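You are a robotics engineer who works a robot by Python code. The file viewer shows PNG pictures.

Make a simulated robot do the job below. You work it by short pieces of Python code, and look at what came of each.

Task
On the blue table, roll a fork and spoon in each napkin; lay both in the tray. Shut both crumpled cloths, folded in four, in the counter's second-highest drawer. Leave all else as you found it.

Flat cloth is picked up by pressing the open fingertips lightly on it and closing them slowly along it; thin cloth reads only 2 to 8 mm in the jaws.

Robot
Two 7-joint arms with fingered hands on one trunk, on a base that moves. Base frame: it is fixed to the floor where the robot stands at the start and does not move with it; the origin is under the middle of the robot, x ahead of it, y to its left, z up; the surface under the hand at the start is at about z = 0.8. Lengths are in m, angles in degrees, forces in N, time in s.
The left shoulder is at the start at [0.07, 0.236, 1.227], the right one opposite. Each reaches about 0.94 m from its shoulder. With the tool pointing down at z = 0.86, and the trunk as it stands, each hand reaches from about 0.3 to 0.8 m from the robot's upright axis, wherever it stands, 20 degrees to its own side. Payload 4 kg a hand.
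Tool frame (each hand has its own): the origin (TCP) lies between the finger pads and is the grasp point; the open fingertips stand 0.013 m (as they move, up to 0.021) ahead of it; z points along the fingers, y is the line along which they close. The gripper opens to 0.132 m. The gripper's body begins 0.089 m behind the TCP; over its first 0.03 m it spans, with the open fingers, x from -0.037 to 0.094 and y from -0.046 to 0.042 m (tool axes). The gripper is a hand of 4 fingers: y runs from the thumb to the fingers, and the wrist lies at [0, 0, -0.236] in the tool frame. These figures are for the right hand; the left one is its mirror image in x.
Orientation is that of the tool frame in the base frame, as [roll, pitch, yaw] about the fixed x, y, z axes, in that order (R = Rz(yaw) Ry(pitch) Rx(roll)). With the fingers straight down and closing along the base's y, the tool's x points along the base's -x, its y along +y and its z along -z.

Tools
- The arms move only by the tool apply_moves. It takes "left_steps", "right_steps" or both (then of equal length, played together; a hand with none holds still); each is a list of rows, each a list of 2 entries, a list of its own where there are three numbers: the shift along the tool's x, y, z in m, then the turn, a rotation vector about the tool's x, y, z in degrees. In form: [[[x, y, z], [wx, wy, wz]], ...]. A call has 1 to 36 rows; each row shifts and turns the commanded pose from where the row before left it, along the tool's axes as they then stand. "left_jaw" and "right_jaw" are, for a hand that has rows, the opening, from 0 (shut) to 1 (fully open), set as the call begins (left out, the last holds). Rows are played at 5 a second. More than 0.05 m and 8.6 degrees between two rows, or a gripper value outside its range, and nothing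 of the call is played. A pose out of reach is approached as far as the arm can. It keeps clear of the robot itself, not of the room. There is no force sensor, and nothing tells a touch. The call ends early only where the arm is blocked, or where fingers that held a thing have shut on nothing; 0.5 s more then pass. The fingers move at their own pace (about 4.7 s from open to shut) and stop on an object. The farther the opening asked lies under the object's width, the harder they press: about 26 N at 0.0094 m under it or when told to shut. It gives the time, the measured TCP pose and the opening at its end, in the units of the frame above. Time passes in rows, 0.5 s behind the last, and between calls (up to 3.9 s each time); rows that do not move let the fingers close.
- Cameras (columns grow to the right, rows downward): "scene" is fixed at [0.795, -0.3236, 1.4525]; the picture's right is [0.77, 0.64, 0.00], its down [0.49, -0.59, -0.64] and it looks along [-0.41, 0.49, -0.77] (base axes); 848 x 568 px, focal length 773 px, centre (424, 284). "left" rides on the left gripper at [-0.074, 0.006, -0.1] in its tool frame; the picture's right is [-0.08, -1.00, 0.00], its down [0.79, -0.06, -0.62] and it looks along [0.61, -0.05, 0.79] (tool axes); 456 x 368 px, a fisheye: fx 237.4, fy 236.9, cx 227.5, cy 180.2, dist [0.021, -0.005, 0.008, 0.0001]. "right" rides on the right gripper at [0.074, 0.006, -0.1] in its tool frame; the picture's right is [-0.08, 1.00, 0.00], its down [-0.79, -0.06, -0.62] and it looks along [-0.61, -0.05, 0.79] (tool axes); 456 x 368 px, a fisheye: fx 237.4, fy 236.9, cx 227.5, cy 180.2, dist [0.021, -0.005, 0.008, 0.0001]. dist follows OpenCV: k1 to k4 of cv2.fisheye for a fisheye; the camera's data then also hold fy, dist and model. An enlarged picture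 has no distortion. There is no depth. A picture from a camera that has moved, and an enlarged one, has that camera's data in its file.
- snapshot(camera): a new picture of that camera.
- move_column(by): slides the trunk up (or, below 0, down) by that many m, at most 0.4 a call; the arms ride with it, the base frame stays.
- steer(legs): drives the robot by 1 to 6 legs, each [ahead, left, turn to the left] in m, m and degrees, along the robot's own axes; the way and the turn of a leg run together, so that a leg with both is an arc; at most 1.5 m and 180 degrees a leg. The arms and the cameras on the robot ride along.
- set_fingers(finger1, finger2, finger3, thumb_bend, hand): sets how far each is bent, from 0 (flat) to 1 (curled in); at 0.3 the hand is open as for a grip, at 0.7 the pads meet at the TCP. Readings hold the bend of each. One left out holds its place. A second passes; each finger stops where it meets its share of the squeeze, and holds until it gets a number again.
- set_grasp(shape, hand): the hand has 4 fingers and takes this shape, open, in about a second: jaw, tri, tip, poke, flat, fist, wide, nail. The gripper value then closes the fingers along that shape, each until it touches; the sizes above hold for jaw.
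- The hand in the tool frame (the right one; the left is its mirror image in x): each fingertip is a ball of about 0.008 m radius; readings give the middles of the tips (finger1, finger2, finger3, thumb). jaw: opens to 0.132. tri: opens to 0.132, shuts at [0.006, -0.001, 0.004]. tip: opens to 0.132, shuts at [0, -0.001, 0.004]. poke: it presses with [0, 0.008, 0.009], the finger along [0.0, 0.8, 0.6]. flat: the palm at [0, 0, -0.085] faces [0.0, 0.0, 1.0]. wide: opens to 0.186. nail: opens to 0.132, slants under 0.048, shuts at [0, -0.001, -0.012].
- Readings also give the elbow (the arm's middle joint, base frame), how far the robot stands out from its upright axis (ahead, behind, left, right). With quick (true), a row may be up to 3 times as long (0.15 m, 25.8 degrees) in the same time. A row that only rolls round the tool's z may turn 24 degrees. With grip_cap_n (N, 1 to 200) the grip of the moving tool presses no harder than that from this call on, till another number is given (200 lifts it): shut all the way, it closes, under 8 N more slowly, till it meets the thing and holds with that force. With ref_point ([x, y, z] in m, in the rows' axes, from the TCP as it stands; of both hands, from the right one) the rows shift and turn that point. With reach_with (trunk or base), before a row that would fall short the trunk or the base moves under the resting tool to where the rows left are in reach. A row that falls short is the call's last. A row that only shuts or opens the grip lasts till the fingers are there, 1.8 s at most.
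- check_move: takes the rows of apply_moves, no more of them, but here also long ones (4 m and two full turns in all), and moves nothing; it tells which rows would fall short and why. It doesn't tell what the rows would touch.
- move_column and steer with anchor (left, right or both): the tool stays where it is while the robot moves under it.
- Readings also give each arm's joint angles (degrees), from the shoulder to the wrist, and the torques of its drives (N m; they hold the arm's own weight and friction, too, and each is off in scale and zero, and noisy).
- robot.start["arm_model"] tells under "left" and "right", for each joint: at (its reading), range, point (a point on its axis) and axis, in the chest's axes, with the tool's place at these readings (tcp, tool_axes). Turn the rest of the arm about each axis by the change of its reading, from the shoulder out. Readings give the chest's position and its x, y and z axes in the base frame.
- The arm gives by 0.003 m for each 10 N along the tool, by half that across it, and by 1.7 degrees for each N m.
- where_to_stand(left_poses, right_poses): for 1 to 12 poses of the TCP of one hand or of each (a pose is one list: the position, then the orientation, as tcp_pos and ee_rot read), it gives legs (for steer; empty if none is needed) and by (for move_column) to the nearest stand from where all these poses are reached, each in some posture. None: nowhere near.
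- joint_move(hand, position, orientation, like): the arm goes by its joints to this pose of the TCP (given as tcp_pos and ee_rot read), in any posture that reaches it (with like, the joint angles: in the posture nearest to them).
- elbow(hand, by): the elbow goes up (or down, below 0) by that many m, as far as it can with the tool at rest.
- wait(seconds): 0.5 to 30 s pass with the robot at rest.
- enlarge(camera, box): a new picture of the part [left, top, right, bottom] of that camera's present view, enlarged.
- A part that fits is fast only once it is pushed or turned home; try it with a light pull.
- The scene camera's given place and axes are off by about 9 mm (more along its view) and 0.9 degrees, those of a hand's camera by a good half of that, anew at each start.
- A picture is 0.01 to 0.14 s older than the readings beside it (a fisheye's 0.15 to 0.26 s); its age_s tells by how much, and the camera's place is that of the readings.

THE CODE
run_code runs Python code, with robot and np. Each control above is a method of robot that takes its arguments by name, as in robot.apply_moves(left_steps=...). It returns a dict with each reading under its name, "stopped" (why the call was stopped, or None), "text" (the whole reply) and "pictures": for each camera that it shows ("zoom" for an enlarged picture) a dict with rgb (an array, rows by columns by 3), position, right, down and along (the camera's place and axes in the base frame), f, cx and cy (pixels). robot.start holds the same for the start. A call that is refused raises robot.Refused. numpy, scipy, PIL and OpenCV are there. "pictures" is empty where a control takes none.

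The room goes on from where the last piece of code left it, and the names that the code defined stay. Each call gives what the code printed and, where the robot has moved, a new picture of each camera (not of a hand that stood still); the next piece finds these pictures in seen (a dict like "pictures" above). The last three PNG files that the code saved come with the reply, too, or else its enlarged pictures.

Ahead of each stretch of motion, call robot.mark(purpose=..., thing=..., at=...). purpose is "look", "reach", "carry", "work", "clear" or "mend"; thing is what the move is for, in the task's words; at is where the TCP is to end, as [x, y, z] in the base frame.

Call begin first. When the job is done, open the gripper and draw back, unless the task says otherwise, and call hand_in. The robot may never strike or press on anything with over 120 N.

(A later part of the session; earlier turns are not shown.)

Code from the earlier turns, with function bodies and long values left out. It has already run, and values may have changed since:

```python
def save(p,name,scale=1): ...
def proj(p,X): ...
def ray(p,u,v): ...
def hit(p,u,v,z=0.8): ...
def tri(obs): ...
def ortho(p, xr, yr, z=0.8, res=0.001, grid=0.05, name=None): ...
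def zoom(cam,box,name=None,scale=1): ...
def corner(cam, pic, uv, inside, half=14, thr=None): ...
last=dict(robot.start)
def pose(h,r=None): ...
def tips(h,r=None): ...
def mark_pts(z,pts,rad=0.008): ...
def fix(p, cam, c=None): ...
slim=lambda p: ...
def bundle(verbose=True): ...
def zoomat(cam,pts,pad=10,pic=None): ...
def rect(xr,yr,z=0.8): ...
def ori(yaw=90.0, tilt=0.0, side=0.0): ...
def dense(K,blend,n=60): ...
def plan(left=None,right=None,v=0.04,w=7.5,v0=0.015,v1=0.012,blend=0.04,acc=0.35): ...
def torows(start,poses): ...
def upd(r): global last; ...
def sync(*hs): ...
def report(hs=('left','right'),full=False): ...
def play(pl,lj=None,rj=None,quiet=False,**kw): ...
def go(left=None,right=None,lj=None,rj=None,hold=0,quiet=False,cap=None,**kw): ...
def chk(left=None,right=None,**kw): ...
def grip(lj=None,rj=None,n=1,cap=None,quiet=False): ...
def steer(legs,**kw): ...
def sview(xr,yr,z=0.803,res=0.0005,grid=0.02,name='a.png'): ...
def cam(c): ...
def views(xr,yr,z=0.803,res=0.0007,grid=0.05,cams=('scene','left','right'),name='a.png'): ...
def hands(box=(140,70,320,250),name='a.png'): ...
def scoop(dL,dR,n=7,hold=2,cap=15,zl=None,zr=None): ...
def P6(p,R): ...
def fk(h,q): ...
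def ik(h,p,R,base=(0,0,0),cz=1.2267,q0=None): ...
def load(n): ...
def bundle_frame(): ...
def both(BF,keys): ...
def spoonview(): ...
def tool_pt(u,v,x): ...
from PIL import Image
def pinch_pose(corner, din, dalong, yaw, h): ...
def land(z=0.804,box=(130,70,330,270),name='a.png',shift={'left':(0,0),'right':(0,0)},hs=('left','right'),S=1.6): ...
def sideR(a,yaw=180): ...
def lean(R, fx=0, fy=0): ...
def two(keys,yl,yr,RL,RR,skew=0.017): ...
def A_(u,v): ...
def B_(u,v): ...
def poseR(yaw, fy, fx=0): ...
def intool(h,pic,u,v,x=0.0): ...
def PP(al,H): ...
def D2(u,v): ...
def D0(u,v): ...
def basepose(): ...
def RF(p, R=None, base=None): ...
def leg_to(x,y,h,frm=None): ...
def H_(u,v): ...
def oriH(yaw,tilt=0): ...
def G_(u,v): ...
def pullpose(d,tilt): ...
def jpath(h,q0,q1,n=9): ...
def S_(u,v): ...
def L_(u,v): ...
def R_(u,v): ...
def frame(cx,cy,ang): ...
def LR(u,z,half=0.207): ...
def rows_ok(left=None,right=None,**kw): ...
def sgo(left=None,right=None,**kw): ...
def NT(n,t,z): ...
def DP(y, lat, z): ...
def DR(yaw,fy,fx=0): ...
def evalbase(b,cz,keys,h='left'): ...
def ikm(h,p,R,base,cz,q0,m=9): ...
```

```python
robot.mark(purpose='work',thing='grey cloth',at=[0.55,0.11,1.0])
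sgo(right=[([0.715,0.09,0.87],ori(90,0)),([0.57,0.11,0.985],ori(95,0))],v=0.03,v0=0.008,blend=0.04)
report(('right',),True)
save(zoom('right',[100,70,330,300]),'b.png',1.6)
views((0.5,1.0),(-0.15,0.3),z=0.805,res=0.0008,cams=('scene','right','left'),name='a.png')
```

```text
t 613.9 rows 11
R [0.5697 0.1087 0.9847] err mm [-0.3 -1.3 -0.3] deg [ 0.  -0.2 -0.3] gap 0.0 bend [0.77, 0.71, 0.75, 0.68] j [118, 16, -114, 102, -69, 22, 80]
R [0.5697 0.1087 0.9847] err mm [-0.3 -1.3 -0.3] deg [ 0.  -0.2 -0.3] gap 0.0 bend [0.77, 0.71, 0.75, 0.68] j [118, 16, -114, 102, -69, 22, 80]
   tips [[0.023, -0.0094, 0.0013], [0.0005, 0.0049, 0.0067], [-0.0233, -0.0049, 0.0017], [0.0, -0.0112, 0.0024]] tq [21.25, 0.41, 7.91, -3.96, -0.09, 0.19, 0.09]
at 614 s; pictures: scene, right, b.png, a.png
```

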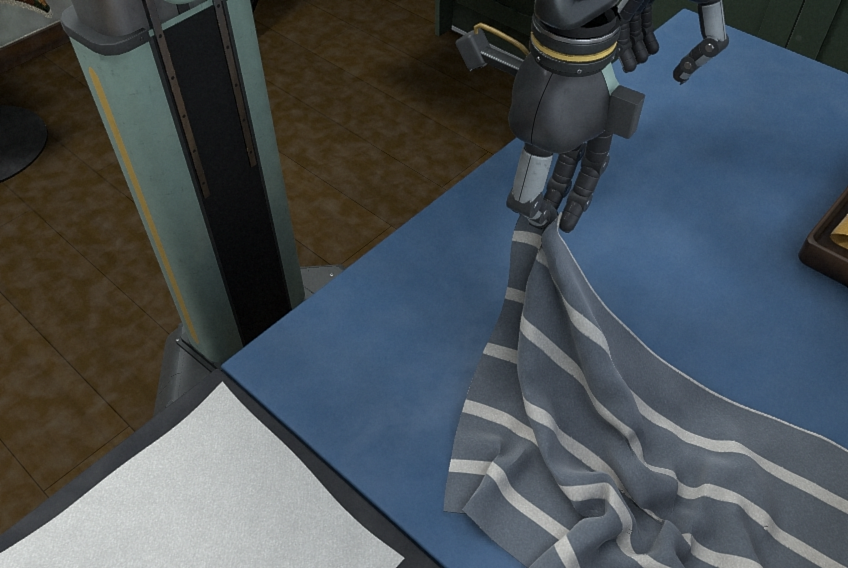

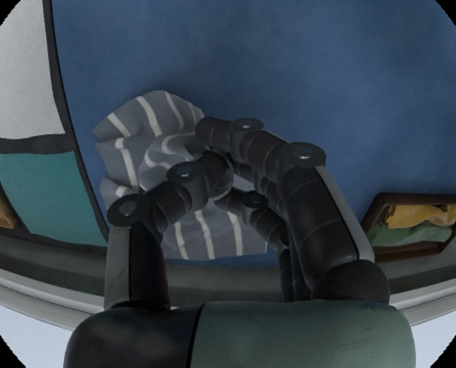

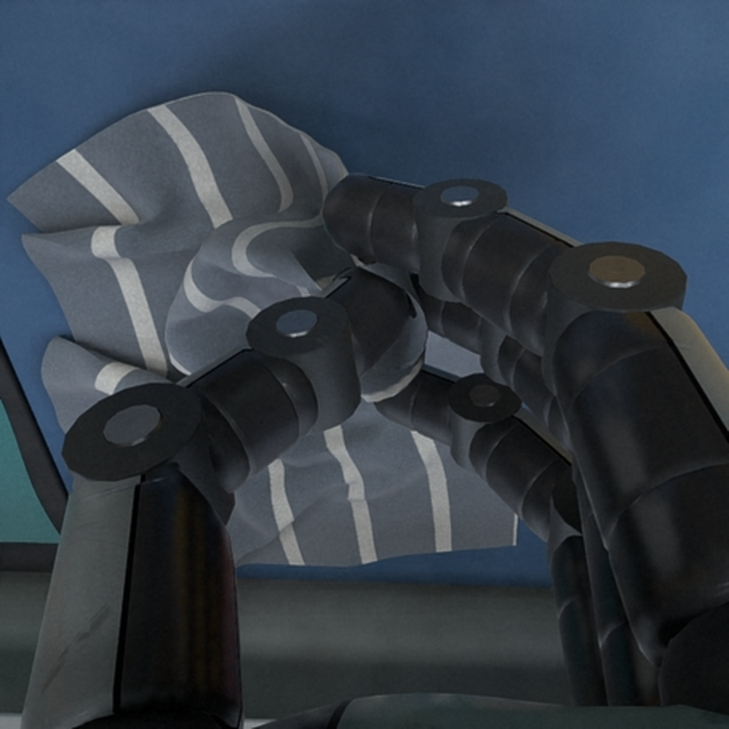

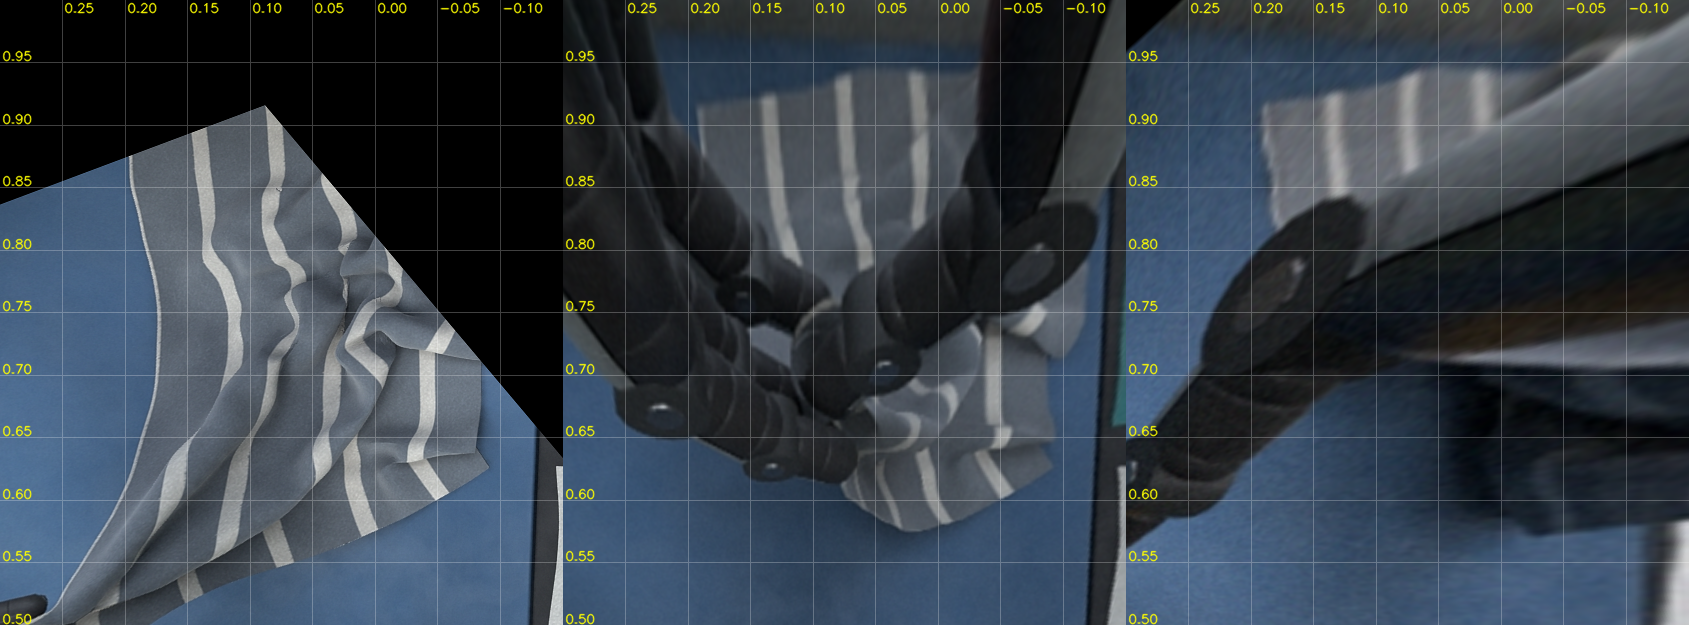

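```python
for q in ([0.73,0.17,0.818],[0.75,0.17,0.818],[0.77,0.17,0.818]):
    print(q,ikm('left',q,ori(95,0),tuple(last['robot x, y, heading']),1.2267,None,m=4))
robot.mark(purpose='work',thing='grey cloth',at=[0.44,0.12,1.045])
sgo(left=[([0.72,0.25,0.91],ori(100,0))],right=[([0.44,0.12,1.045],ori(100,0))],lj=0.36,v=0.03,v0=0.01,w=8.3)
report(('right',),True)
views((0.4,0.9),(-0.15,0.35),z=0.805,res=0.0008,cams=('scene','left'),name='a.png')
```

```text
[0.73, 0.17, 0.818] (0.0, array([  88.8161,  -13.8245, -133.0203,   30.2231,  -64.0959,   35.3405,
       -121.7888]))
[0.75, 0.17, 0.818] (5.7, array([  86.8723,  -17.4936, -143.    ,   22.57  ,  -59.4484,   44.8436,
       -119.9106]))
[0.77, 0.17, 0.818] (18.6, array([  86.7331,  -16.8794, -143.    ,   21.8664,  -57.6691,   44.3549,
       -119.7032]))
t 617.5 rows 12
L [0.7199 0.2495 0.9109] err mm [-0.1 -0.5  0.9] deg [0.  0.  0.2] gap 0.0468 bend [0.56, 0.55, 0.56, 0.56] j [106, 5, -127, 62, -65, 30, -111]
R [0.44   0.1186 1.0448] err mm [ 0.  -1.4 -0.2] deg [-0.1 -0.1  0.1] gap 0.0 bend [0.77, 0.71, 0.75, 0.68] j [128, 19, -104, 126, -68, 28, 98]
R [0.44   0.1186 1.0448] err mm [ 0.  -1.4 -0.2] deg [-0.1 -0.1  0.1] gap 0.0 bend [0.77, 0.71, 0.75, 0.68] j [128, 19, -104, 126, -68, 28, 98]
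   tips [[0.023, -0.0094, 0.0013], [0.0005, 0.0049, 0.0067], [-0.0233, -0.0049, 0.0017], [0.0, -0.0112, 0.0024]] tq [16.08, 0.39, 6.98, -4.21, -0.08, 0.2, 0.07]
at 618 s; pictures: scene, right, left, a.png
```

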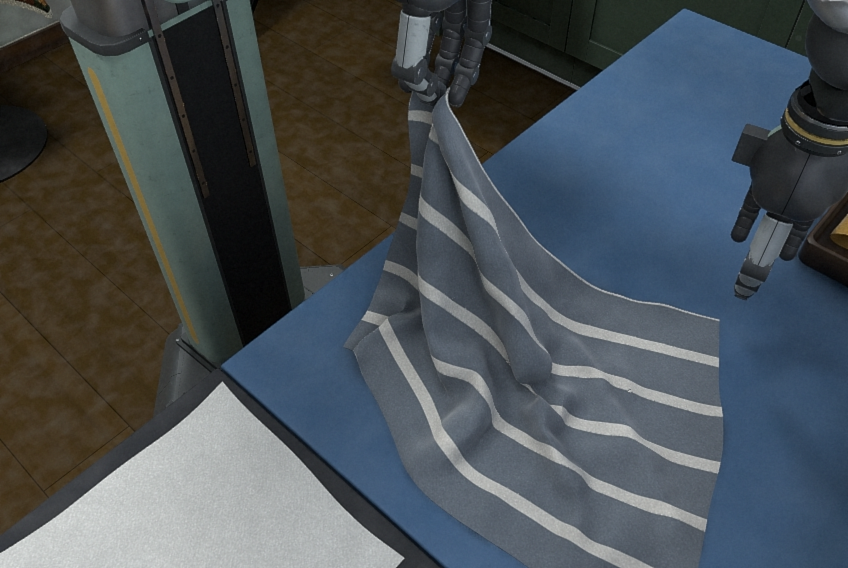

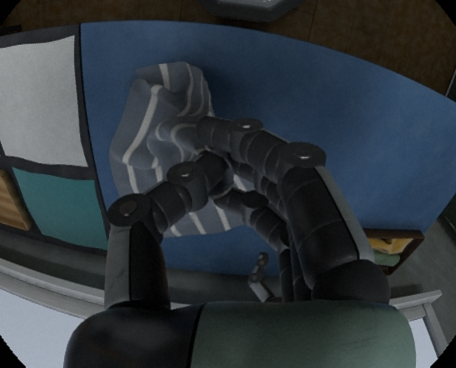

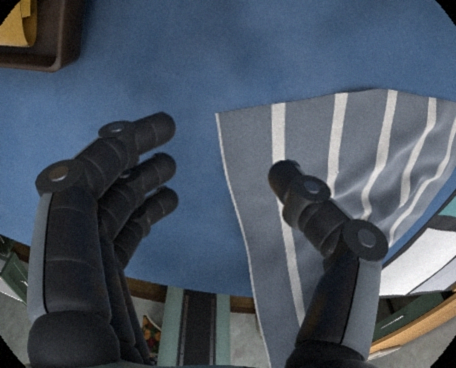

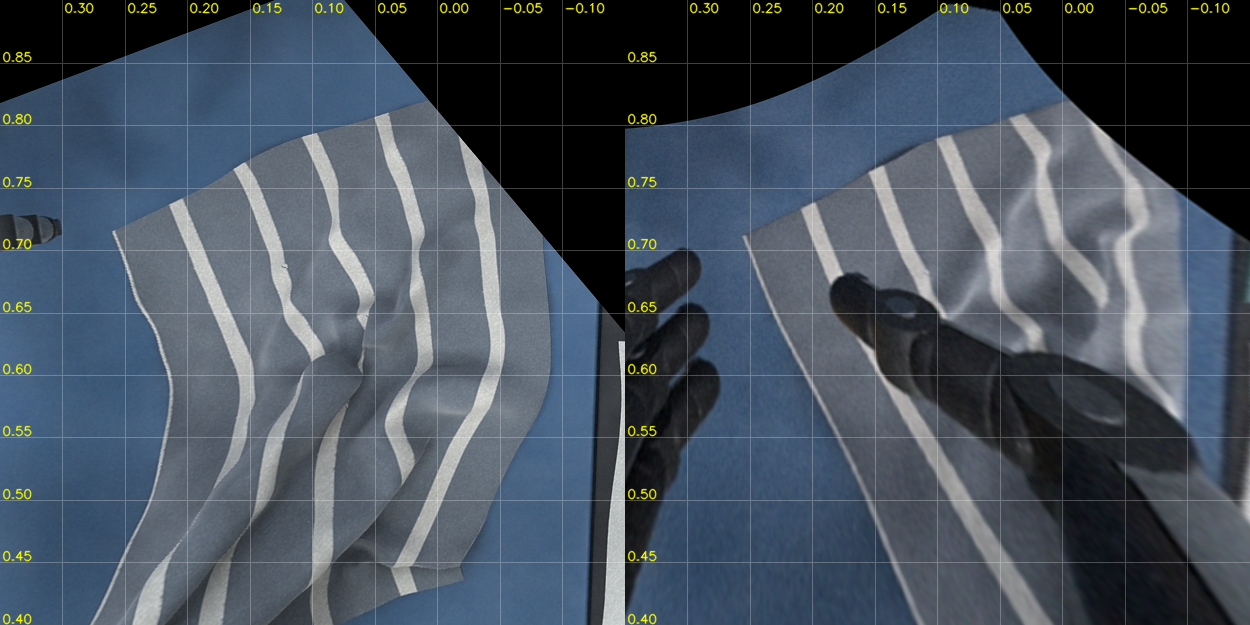

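```python
S=cam('scene'); Lc=cam('left')
sp=np.array([(447,93),(450,108),(462,135),(485,172),(512,210),(540,247),(570,275),(600,292),(640,302),(680,310),(719,320)],float)
lp=np.array([(216,114),(221,150),(228,185),(237,215),(246,245),(251,280),(256,310),(263,340),(270,367)],float)
lpd=np.array([np.interp(np.linspace(0,8,161),np.arange(9),lp[:,k_]) for k_ in (0,1)]).T
for u,v in sp:
    best=min(((lambda t:(t[1][0],t[0],j))(tri([(S,u,v),(Lc,a,b)])) for j,(a,b) in enumerate(lpd)),key=lambda x:x[0])
    print(u,v,np.round(best[1],3),round(best[0],4),best[2])
# plane assumption
A=np.array([0.44,0.119,0]); B=np.array([0.714,0.259,0]); n=np.cross(B-A,[0,0,1]); n/=np.linalg.norm(n)
P=[]
for u,v in sp:
    q=np.array(hit(S,u,v,0.8)); o=np.array(S['position']); t=((A-o)@n)/((q-o)@n); P.append(o+t*(q-o))
P=np.array(P); print(np.round(P,3), np.linalg.norm(np.diff(P,axis=0),axis=1).sum())
```

```text
447.0 93.0 [0.44  0.132 0.99 ] 0.0345 160
450.0 108.0 [0.445 0.131 0.985] 0.0279 160
462.0 135.0 [0.461 0.131 0.977] 0.0161 160
485.0 172.0 [0.489 0.132 0.967] 0.0002 160
512.0 210.0 [0.512 0.151 0.919] 0.0003 132
540.0 247.0 [0.54  0.169 0.87 ] 0.0001 102
570.0 275.0 [0.572 0.185 0.836] 0.0002 80
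600.0 292.0 [0.602 0.205 0.812] 0.0002 58
640.0 302.0 [0.64  0.226 0.807] 0.0003 38
680.0 310.0 [0.678 0.242 0.808] 0.0002 19
719.0 320.0 [0.715 0.255 0.811] 0.0015 0
[[0.449 0.123 1.042]
 [0.451 0.125 1.026]
 [0.462 0.13  0.998]
 [0.484 0.141 0.958]
 [0.51  0.155 0.915]
 [0.54  0.17  0.869]
 [0.572 0.186 0.835]
 [0.603 0.202 0.816]
 [0.641 0.222 0.812]
 [0.678 0.241 0.81 ]
 [0.715 0.26  0.805]] 0.41817008891337726
at 618 s; pictures: none, as the robot has not moved
```

```python
robot.mark(purpose='reach',thing='grey cloth',at=[0.701,0.226,0.817])
sgo(left=[([0.701,0.226,0.845],ori(114,0))],v=0.03,v1=0.008)
report(('left',),True)
land(0.805,box=(110,40,350,280),name='b.png',hs=('left',))
```

```text
t 619.0 rows 5
L [0.7015 0.2257 0.8451] err mm [ 0.5 -0.3  0.1] deg [-0.1 -0.1 -0. ] gap 0.0468 bend [0.56, 0.55, 0.56, 0.56] j [98, 4, -124, 62, -63, 22, -95]
L [0.7015 0.2257 0.8451] err mm [ 0.5 -0.3  0.1] deg [-0.1 -0.1 -0. ] gap 0.0468 bend [0.56, 0.55, 0.56, 0.56] j [98, 4, -124, 62, -63, 22, -95]
   tips [[-0.023, 0.0305, 0.006], [0.0007, 0.0318, 0.0058], [0.0231, 0.0321, 0.0047], [0.001, -0.0342, 0.0041]] tq [23.65, 0.49, 6.4, -3.54, -0.07, 0.01, -0.11]
at 619 s; pictures: scene, left, b.png
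```

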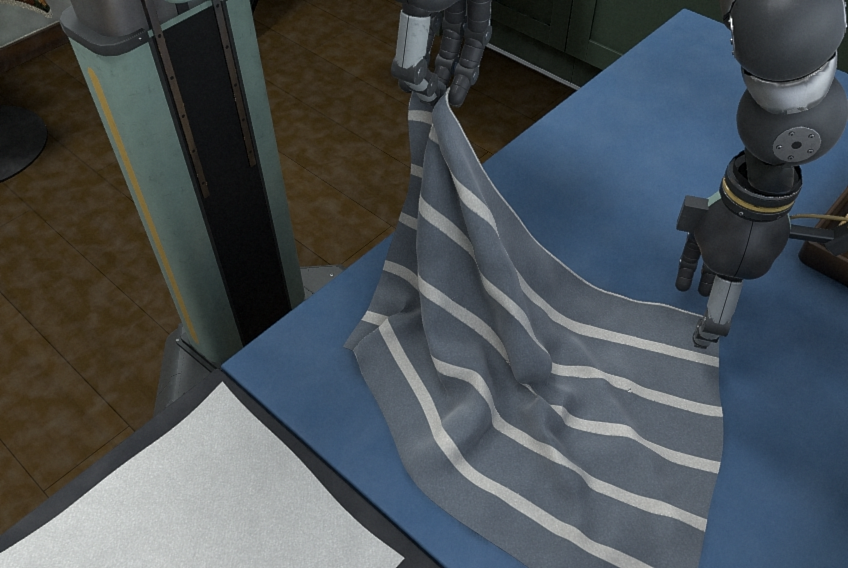

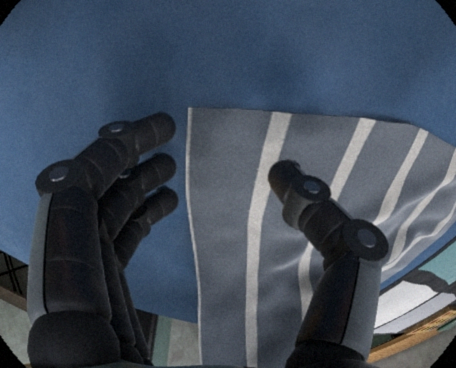

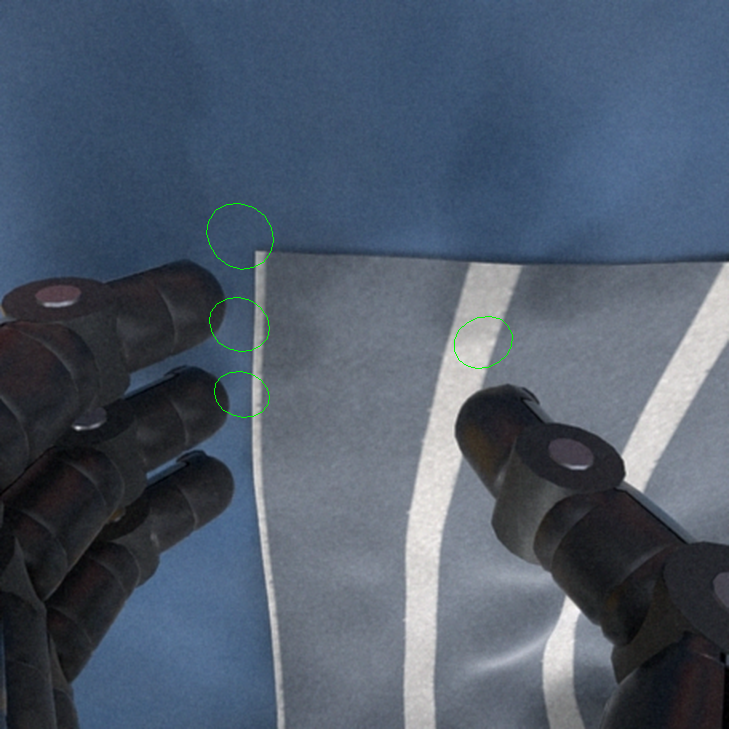

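```python
sgo(left=[([0.696,0.2315,0.826],ori(114,0)),([0.696,0.2315,0.8165],ori(114,0))],v=0.015,v1=0.003,blend=0.006,quiet=True)
report(('left',),True)
save(zoom('left',[130,70,330,250]),'b.png',1.6)
```

```text
L [0.6967 0.2318 0.822 ] err mm [0.7 0.3 5.5] deg [ 0.  -0.3 -0. ] gap 0.0476 bend [0.56, 0.55, 0.56, 0.56] j [96, 5, -124, 62, -62, 20, -95]
   tips [[-0.0227, 0.032, 0.0056], [-0.0001, 0.0305, 0.0052], [0.0231, 0.0321, 0.0047], [-0.0003, -0.0334, 0.0042]] tq [18.81, -0.17, 5.17, -2.12, 0.32, -0.23, -0.03]
at 620 s; pictures: scene, left, b.png
```

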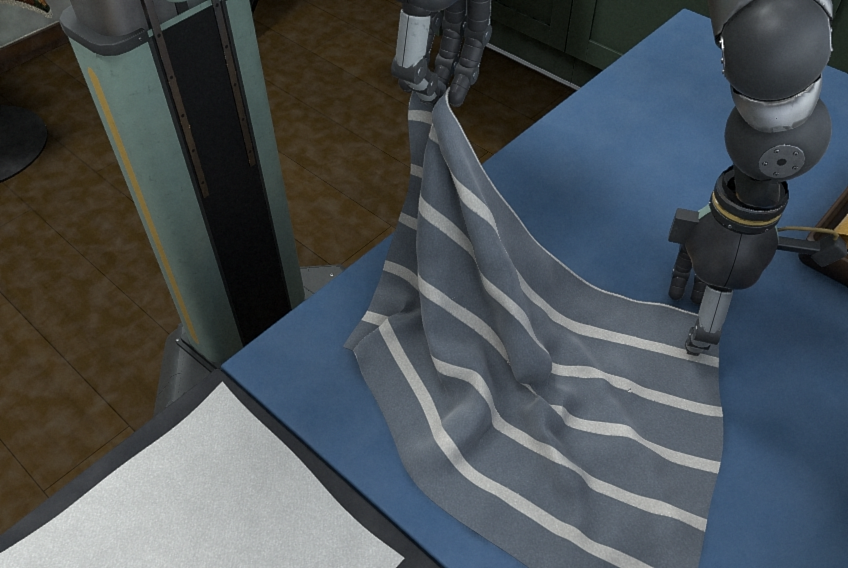

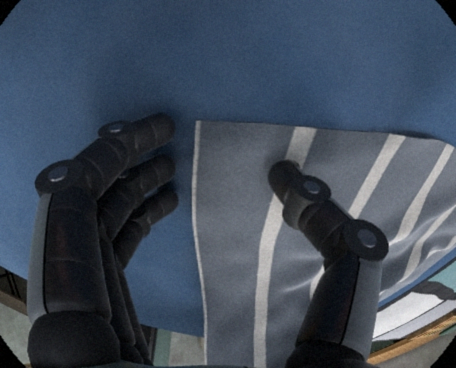

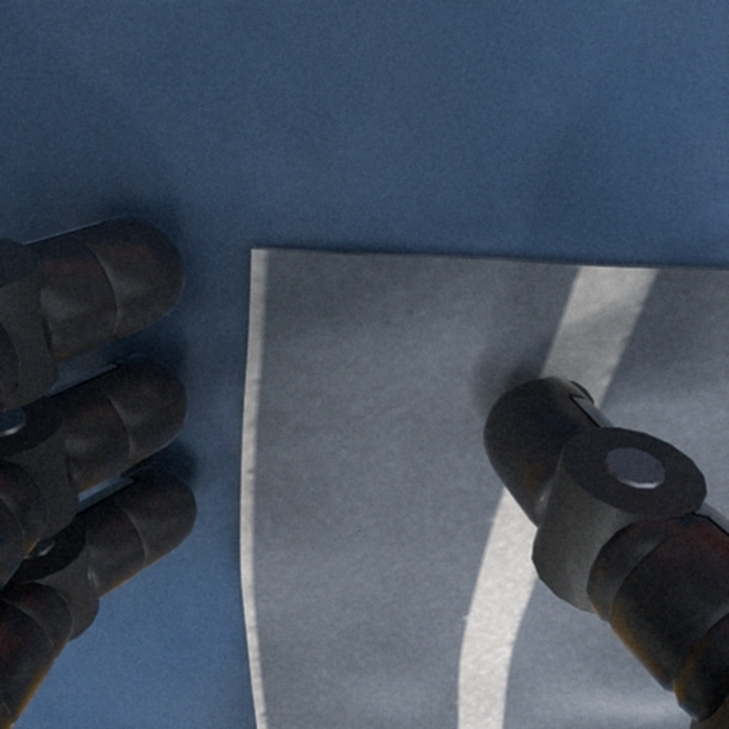

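```python
robot.mark(purpose='work',thing='grey cloth',at=[0.696,0.2315,0.818])
go(left=[([0.696,0.2315,0.818],ori(114,0))],lj=0.0,cap=16,hold=6)
report(('left',),True)
save(zoom('left',[130,70,330,250]),'b.png',1.6)
```

```text
t 622.4 rows 7
L [0.6974 0.2309 0.822 ] err mm [ 1.4 -0.6  4. ] deg [-0.1 -0.3 -0. ] gap 0.0109 bend [0.69, 0.68, 0.69, 0.65] j [96, 5, -124, 62, -62, 20, -95]
L [0.6974 0.2309 0.822 ] err mm [ 1.4 -0.6  4. ] deg [-0.1 -0.3 -0. ] gap 0.0109 bend [0.69, 0.68, 0.69, 0.65] j [96, 5, -124, 62, -62, 20, -95]
   tips [[-0.0234, 0.0094, 0.0049], [0.0, 0.012, 0.0052], [0.0233, 0.0087, 0.0046], [0.0005, -0.0175, 0.0029]] tq [19.41, -0.35, 4.31, -2.46, -0.47, -0.12, -0.02]
at 623 s; pictures: scene, left, b.png
```

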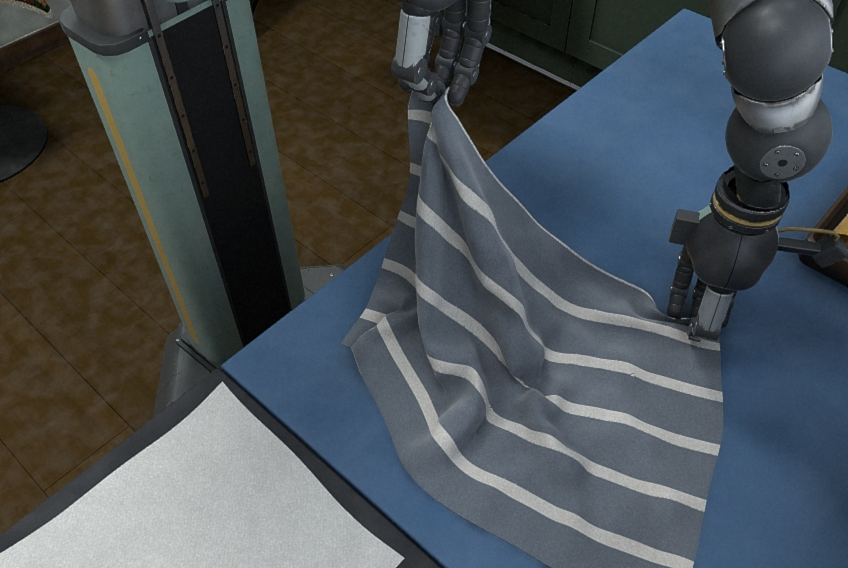

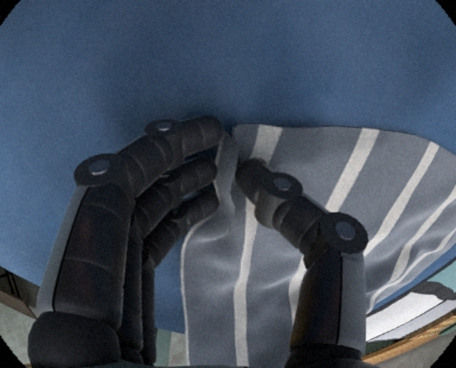

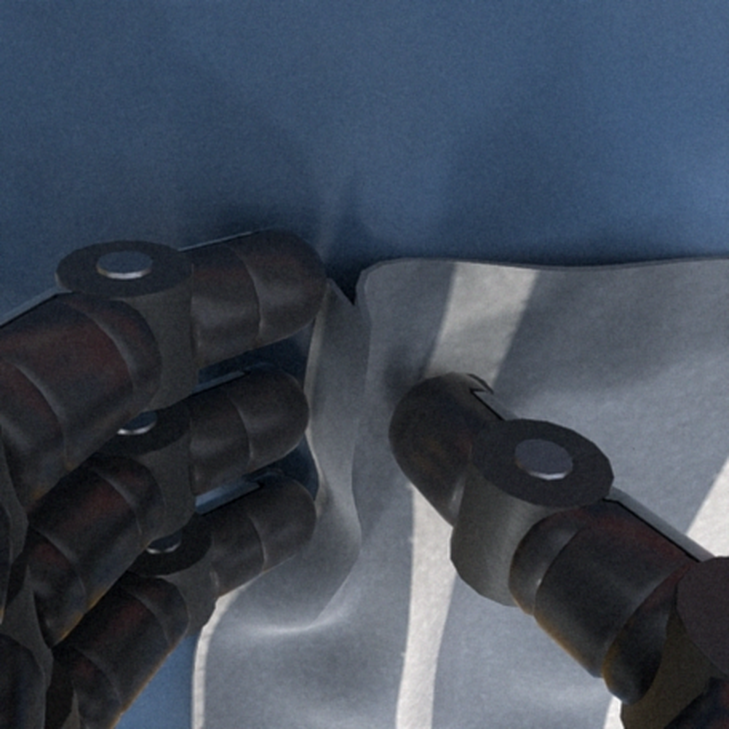

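```python
r=robot.wait(seconds=0.6); upd(r)
report(('left',),True)
save(zoom('left',[150,80,310,230]),'b.png',1.6)
```

```text
L [0.6978 0.2301 0.8219] err mm [ 1.8 -1.4  3.9] deg [-0.  -0.2 -0. ] gap 0.0 bend [0.76, 0.7, 0.76, 0.69] j [96, 5, -124, 62, -62, 20, -95]
   tips [[-0.0227, -0.0058, 0.0015], [-0.0003, 0.0078, 0.0058], [0.0231, -0.0059, 0.0021], [0.0003, -0.0119, 0.003]] tq [19.1, 0.9, 4.09, -2.26, -0.78, -0.14, 0.05]
at 624 s; pictures: scene, left, b.png
```

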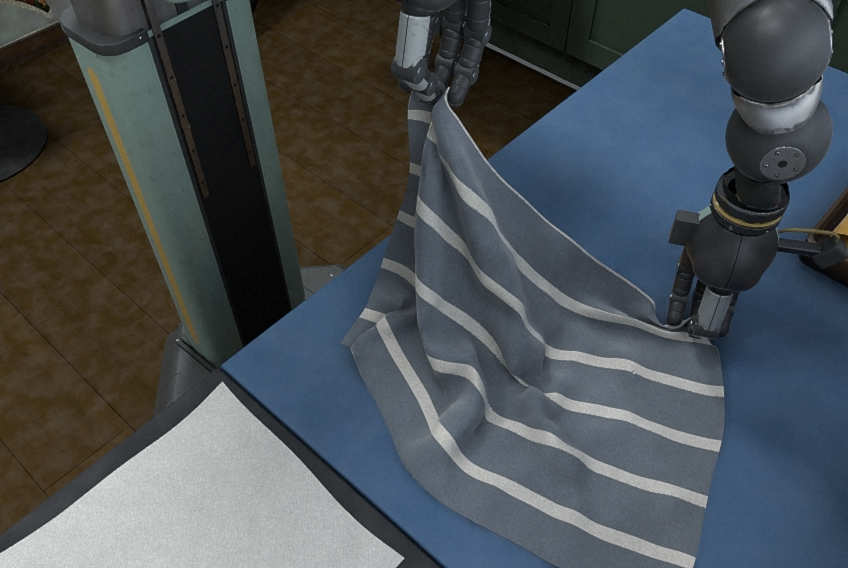

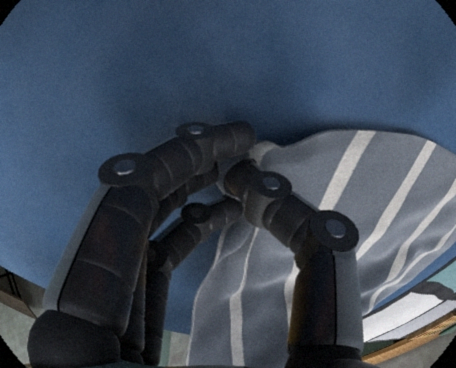

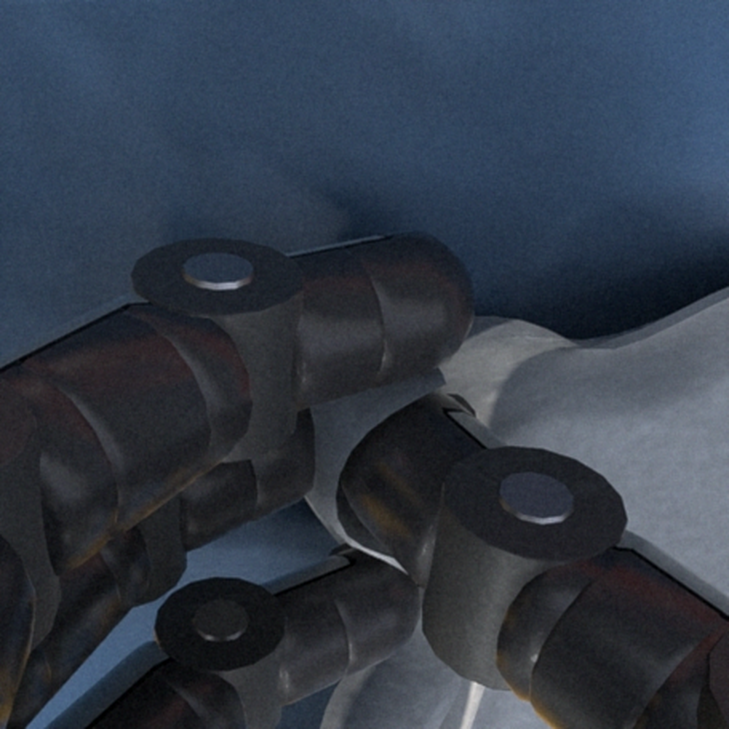

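```python
robot.mark(purpose='work',thing='grey cloth',at=[0.73,0.328,1.18])
sgo(left=[([0.70,0.25,0.93],ori(125,0)),([0.70,0.30,1.10],ori(152,10)),([0.73,0.328,1.18],ori(180,22))],
    right=[([0.46,0.07,1.08],ori(120,0)),([0.56,-0.02,1.16],ori(152,10)),([0.73,-0.057,1.18],ori(180,22))],v=0.035,v0=0.008,v1=0.008,blend=0.06,w=8)
report(('left','right'),True)
```

```text
t 628.6 rows 18
L [0.73   0.3282 1.1804] err mm [0.  0.2 0.4] deg [ 0.   0.2 -0.1] gap 0.0 bend [0.76, 0.68, 0.76, 0.72] j [134, 24, -119, 83, -73, 22, -32]
R [ 0.7297 -0.0573  1.1798] err mm [-0.3 -0.3 -0.2] deg [-0.1 -0.1  0. ] gap 0.0 bend [0.77, 0.7, 0.76, 0.68] j [139, 26, -128, 85, -66, 26, -34]
L [0.73   0.3282 1.1804] err mm [0.  0.2 0.4] deg [ 0.   0.2 -0.1] gap 0.0 bend [0.76, 0.68, 0.76, 0.72] j [134, 24, -119, 83, -73, 22, -32]
   tips [[-0.0227, -0.0058, 0.0015], [-0.0002, 0.0102, 0.0068], [0.0232, -0.0081, 0.0025], [0.0003, -0.0057, 0.0016]] tq [19.61, -1.67, 7.69, -5.31, 0.3, -0.46, -0.02]
R [ 0.7297 -0.0573  1.1798] err mm [-0.3 -0.3 -0.2] deg [-0.1 -0.1  0. ] gap 0.0 bend [0.77, 0.7, 0.76, 0.68] j [139, 26, -128, 85, -66, 26, -34]
   tips [[0.023, -0.0094, 0.0013], [0.0, 0.006, 0.0074], [-0.0233, -0.006, 0.0025], [0.0001, -0.0102, 0.0029]] tq [21.86, -2.85, 6.83, -5.84, 0.33, -0.38, 0.19]
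at 629 s; pictures: scene, right, left
```

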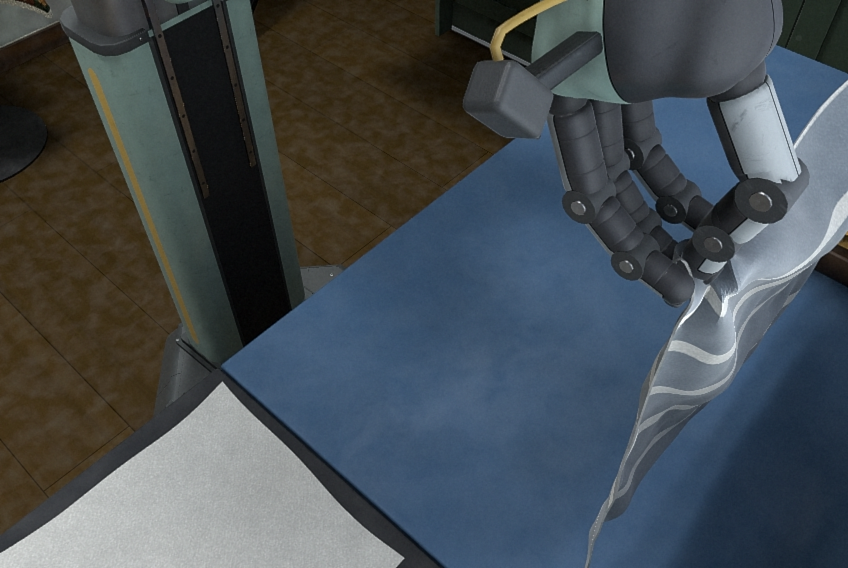

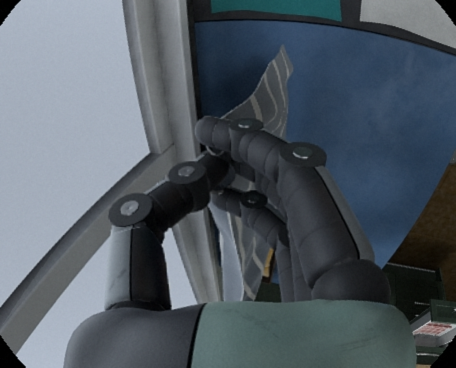

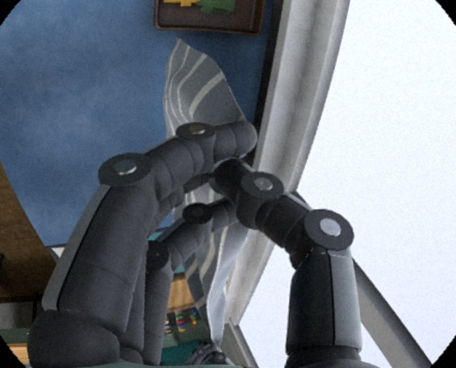

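```python
hands((160,90,300,230),'a.png')
Image.fromarray(np.hstack([zoom('left',[140,200,308,368])['rgb'],zoom('right',[170,170,310,310])['rgb']])).save('b.png')
save(zoom('scene',[620,60,848,400]),'c.png',1.2)
```

```text
at 629 s; pictures: a.png, b.png, c.png
```

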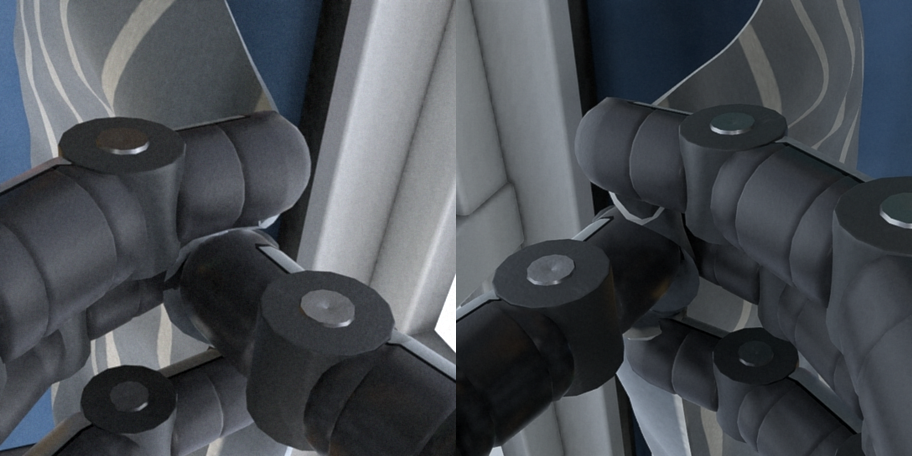

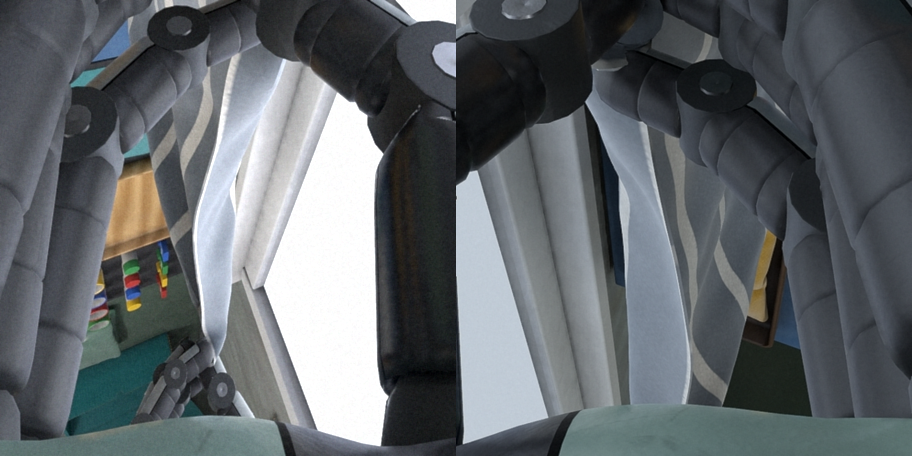

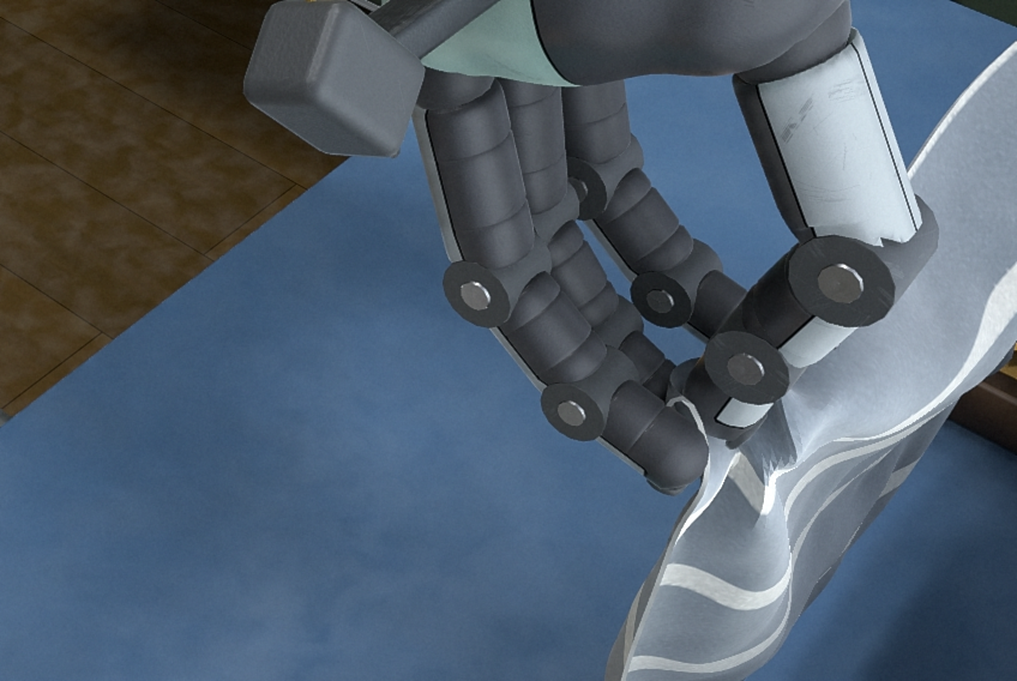

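```python
S=cam('scene'); Rc=cam('right'); print(tri([(S,587,569),(Rc,282,46)]))
yL,yR=0.331,-0.060
def both(ks,dl=(0,0,0),dr=(0,0,0)):
    return dict(left=[(np.array([x,yL,z])+dl,ori(180,t)) for x,z,t in ks],right=[(np.array([x,yR,z])+dr,ori(180,t)) for x,z,t in ks])
robot.mark(purpose='work',thing='grey cloth',at=[0.60,yL,1.04])
sgo(**both([(0.735,1.135,22),(0.665,1.088,22),(0.60,1.045,20)]),v=0.022,v0=0.008,v1=0.012,blend=0.03)
views((0.5,0.9),(-0.15,0.42),z=0.805,res=0.001,cams=('left','right'),name='a.png')
```

```text
(array([ 0.7545, -0.0899,  0.8905]), [0.0016885207135648908, 0.0016887688731566397])
t 632.1 rows 11
L [0.6    0.3312 1.0449] err mm [ 0.   0.2 -0.1] deg [ 0.2 -0.2 -0.2] gap 0.0 bend [0.76, 0.68, 0.76, 0.72] j [129, 38, -117, 121, -70, 5, -9]
R [ 0.5996 -0.061   1.0448] err mm [-0.4 -1.  -0.2] deg [-0.2 -0.2  0. ] gap 0.0 bend [0.77, 0.7, 0.76, 0.68] j [134, 43, -124, 122, -66, 6, -15]
at 633 s; pictures: scene, right, left, a.png
```

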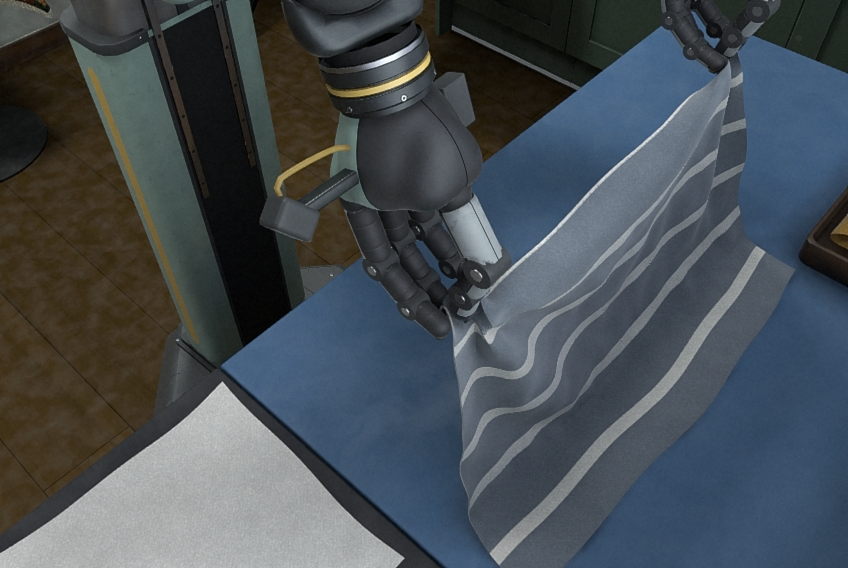

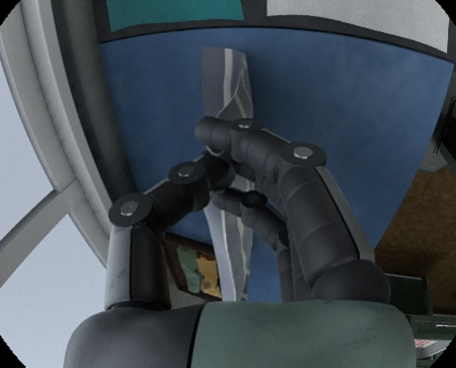

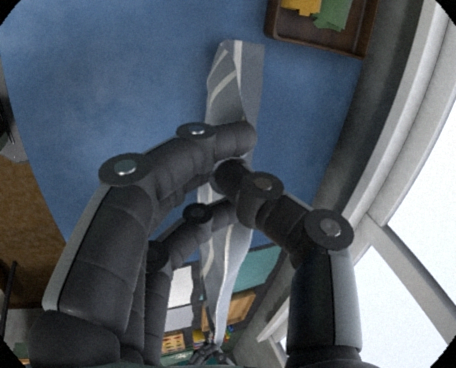

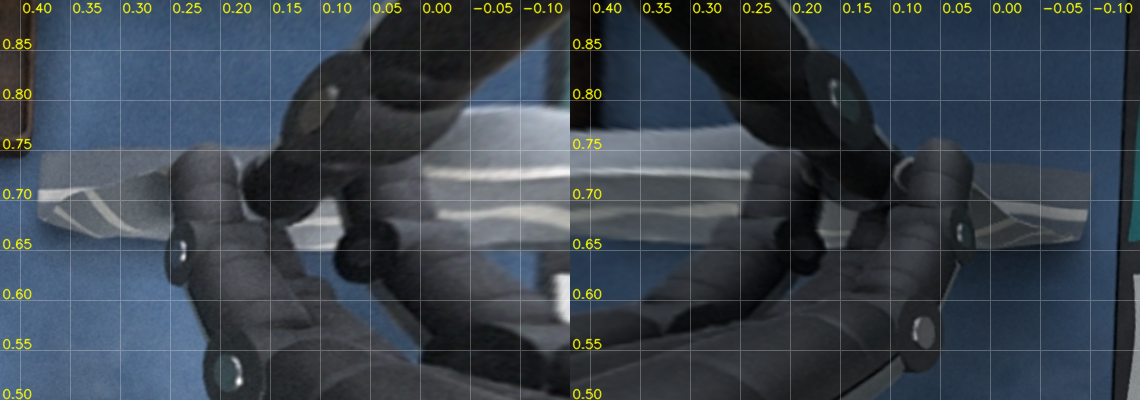

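```python
robot.mark(purpose='work',thing='grey cloth',at=[0.572,0.335,0.965])
sgo(left=[([0.580,0.333,1.00],ori(180,12)),([0.572,0.335,0.965],ori(179,5))],right=[([0.566,-0.058,1.00],ori(180,12)),([0.553,-0.056,0.965],ori(179,5))],v=0.018,v0=0.008,v1=0.008,blend=0.02)
views((0.48,0.85),(-0.15,0.42),z=0.805,res=0.001,cams=('scene','left','right'),name='a.png')
```

```text
t 634.7 rows 7
L [0.5726 0.3353 0.9648] err mm [ 0.6  0.3 -0.2] deg [-0.1 -0.1 -0.2] gap 0.0 bend [0.76, 0.68, 0.76, 0.72] j [120, 35, -121, 114, -67, 12, -15]
R [ 0.5534 -0.0569  0.9642] err mm [ 0.4 -0.9 -0.8] deg [-0.1 -0.1  0. ] gap 0.0 bend [0.77, 0.7, 0.76, 0.68] j [125, 40, -127, 119, -65, 12, -15]
at 635 s; pictures: scene, right, left, a.png
```

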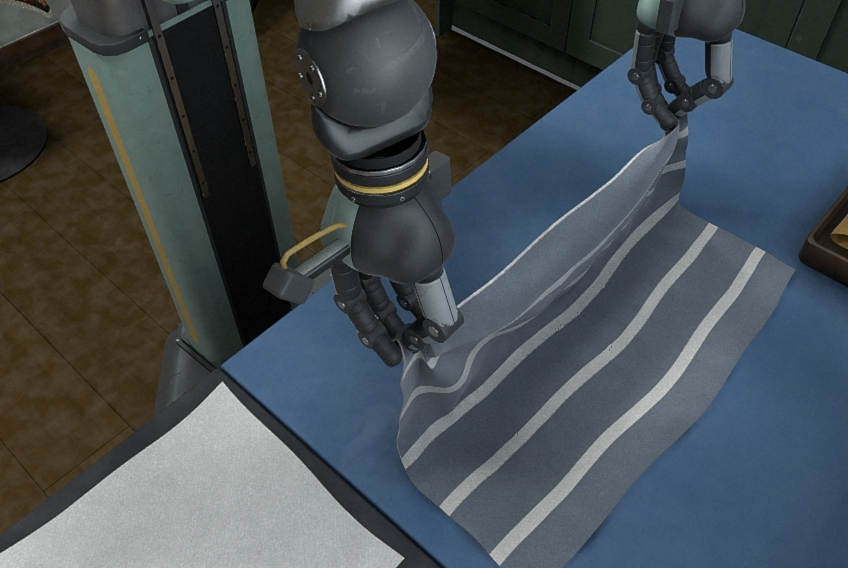

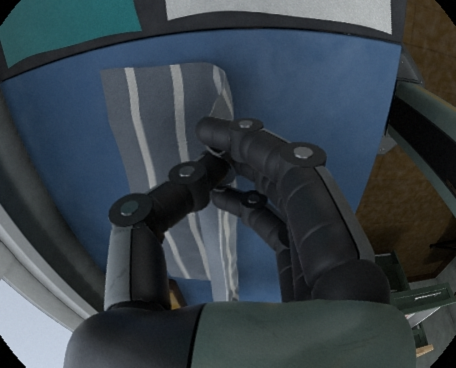

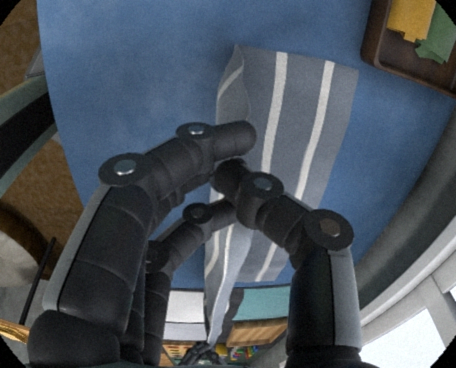

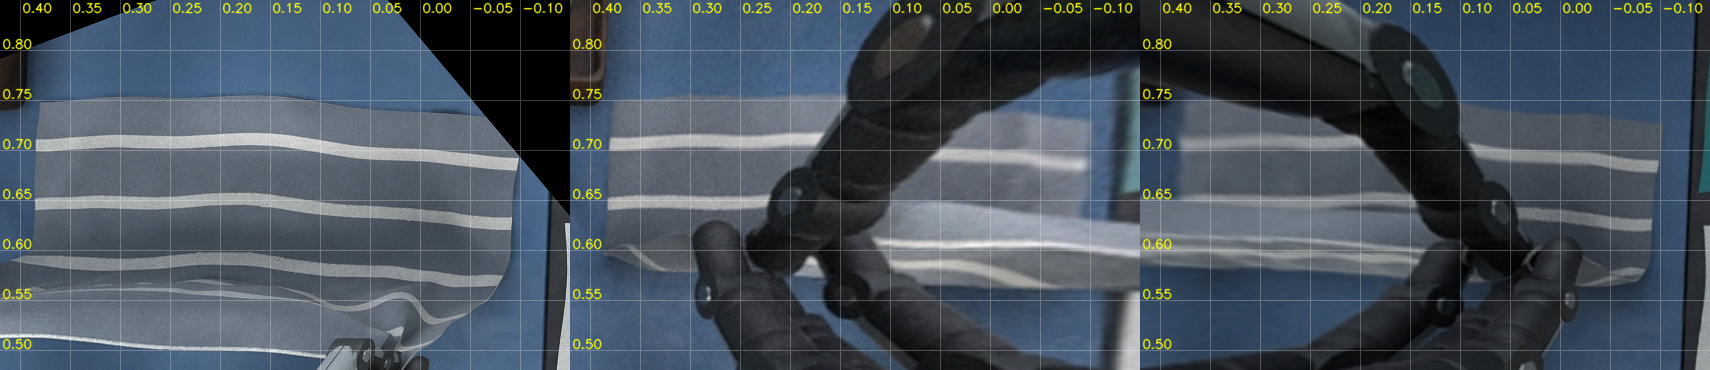

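```python
robot.mark(purpose='work',thing='grey cloth',at=[0.70,0.333,0.84])
ks=[(0.578,0.935,0),(0.636,0.915,-6),(0.680,0.872,-12)]
sgo(left=[([x,0.333,z],ori(178,t)) for x,z,t in ks],right=[([x-0.020,-0.059,z],ori(178,t)) for x,z,t in ks],v=0.018,v0=0.008,v1=0.008,blend=0.025)
views((0.48,0.85),(-0.15,0.42),z=0.81,res=0.001,cams=('scene','left','right'),name='a.png')
hands((130,10,330,210),'b.png')
```

```text
t 637.8 rows 10
L [0.6807 0.3334 0.8723] err mm [0.7 0.4 0.3] deg [ 0.1 -0.1  0.1] gap 0.0 bend [0.76, 0.67, 0.76, 0.72] j [102, 10, -133, 60, -69, 39, -44]
R [ 0.66   -0.0596  0.872 ] err mm [ 0.  -0.6  0. ] deg [-0.2 -0.1  0. ] gap 0.0 bend [0.77, 0.7, 0.76, 0.68] j [104, 18, -132, 68, -68, 35, -40]
at 638 s; pictures: scene, right, left, a.png, b.png
```

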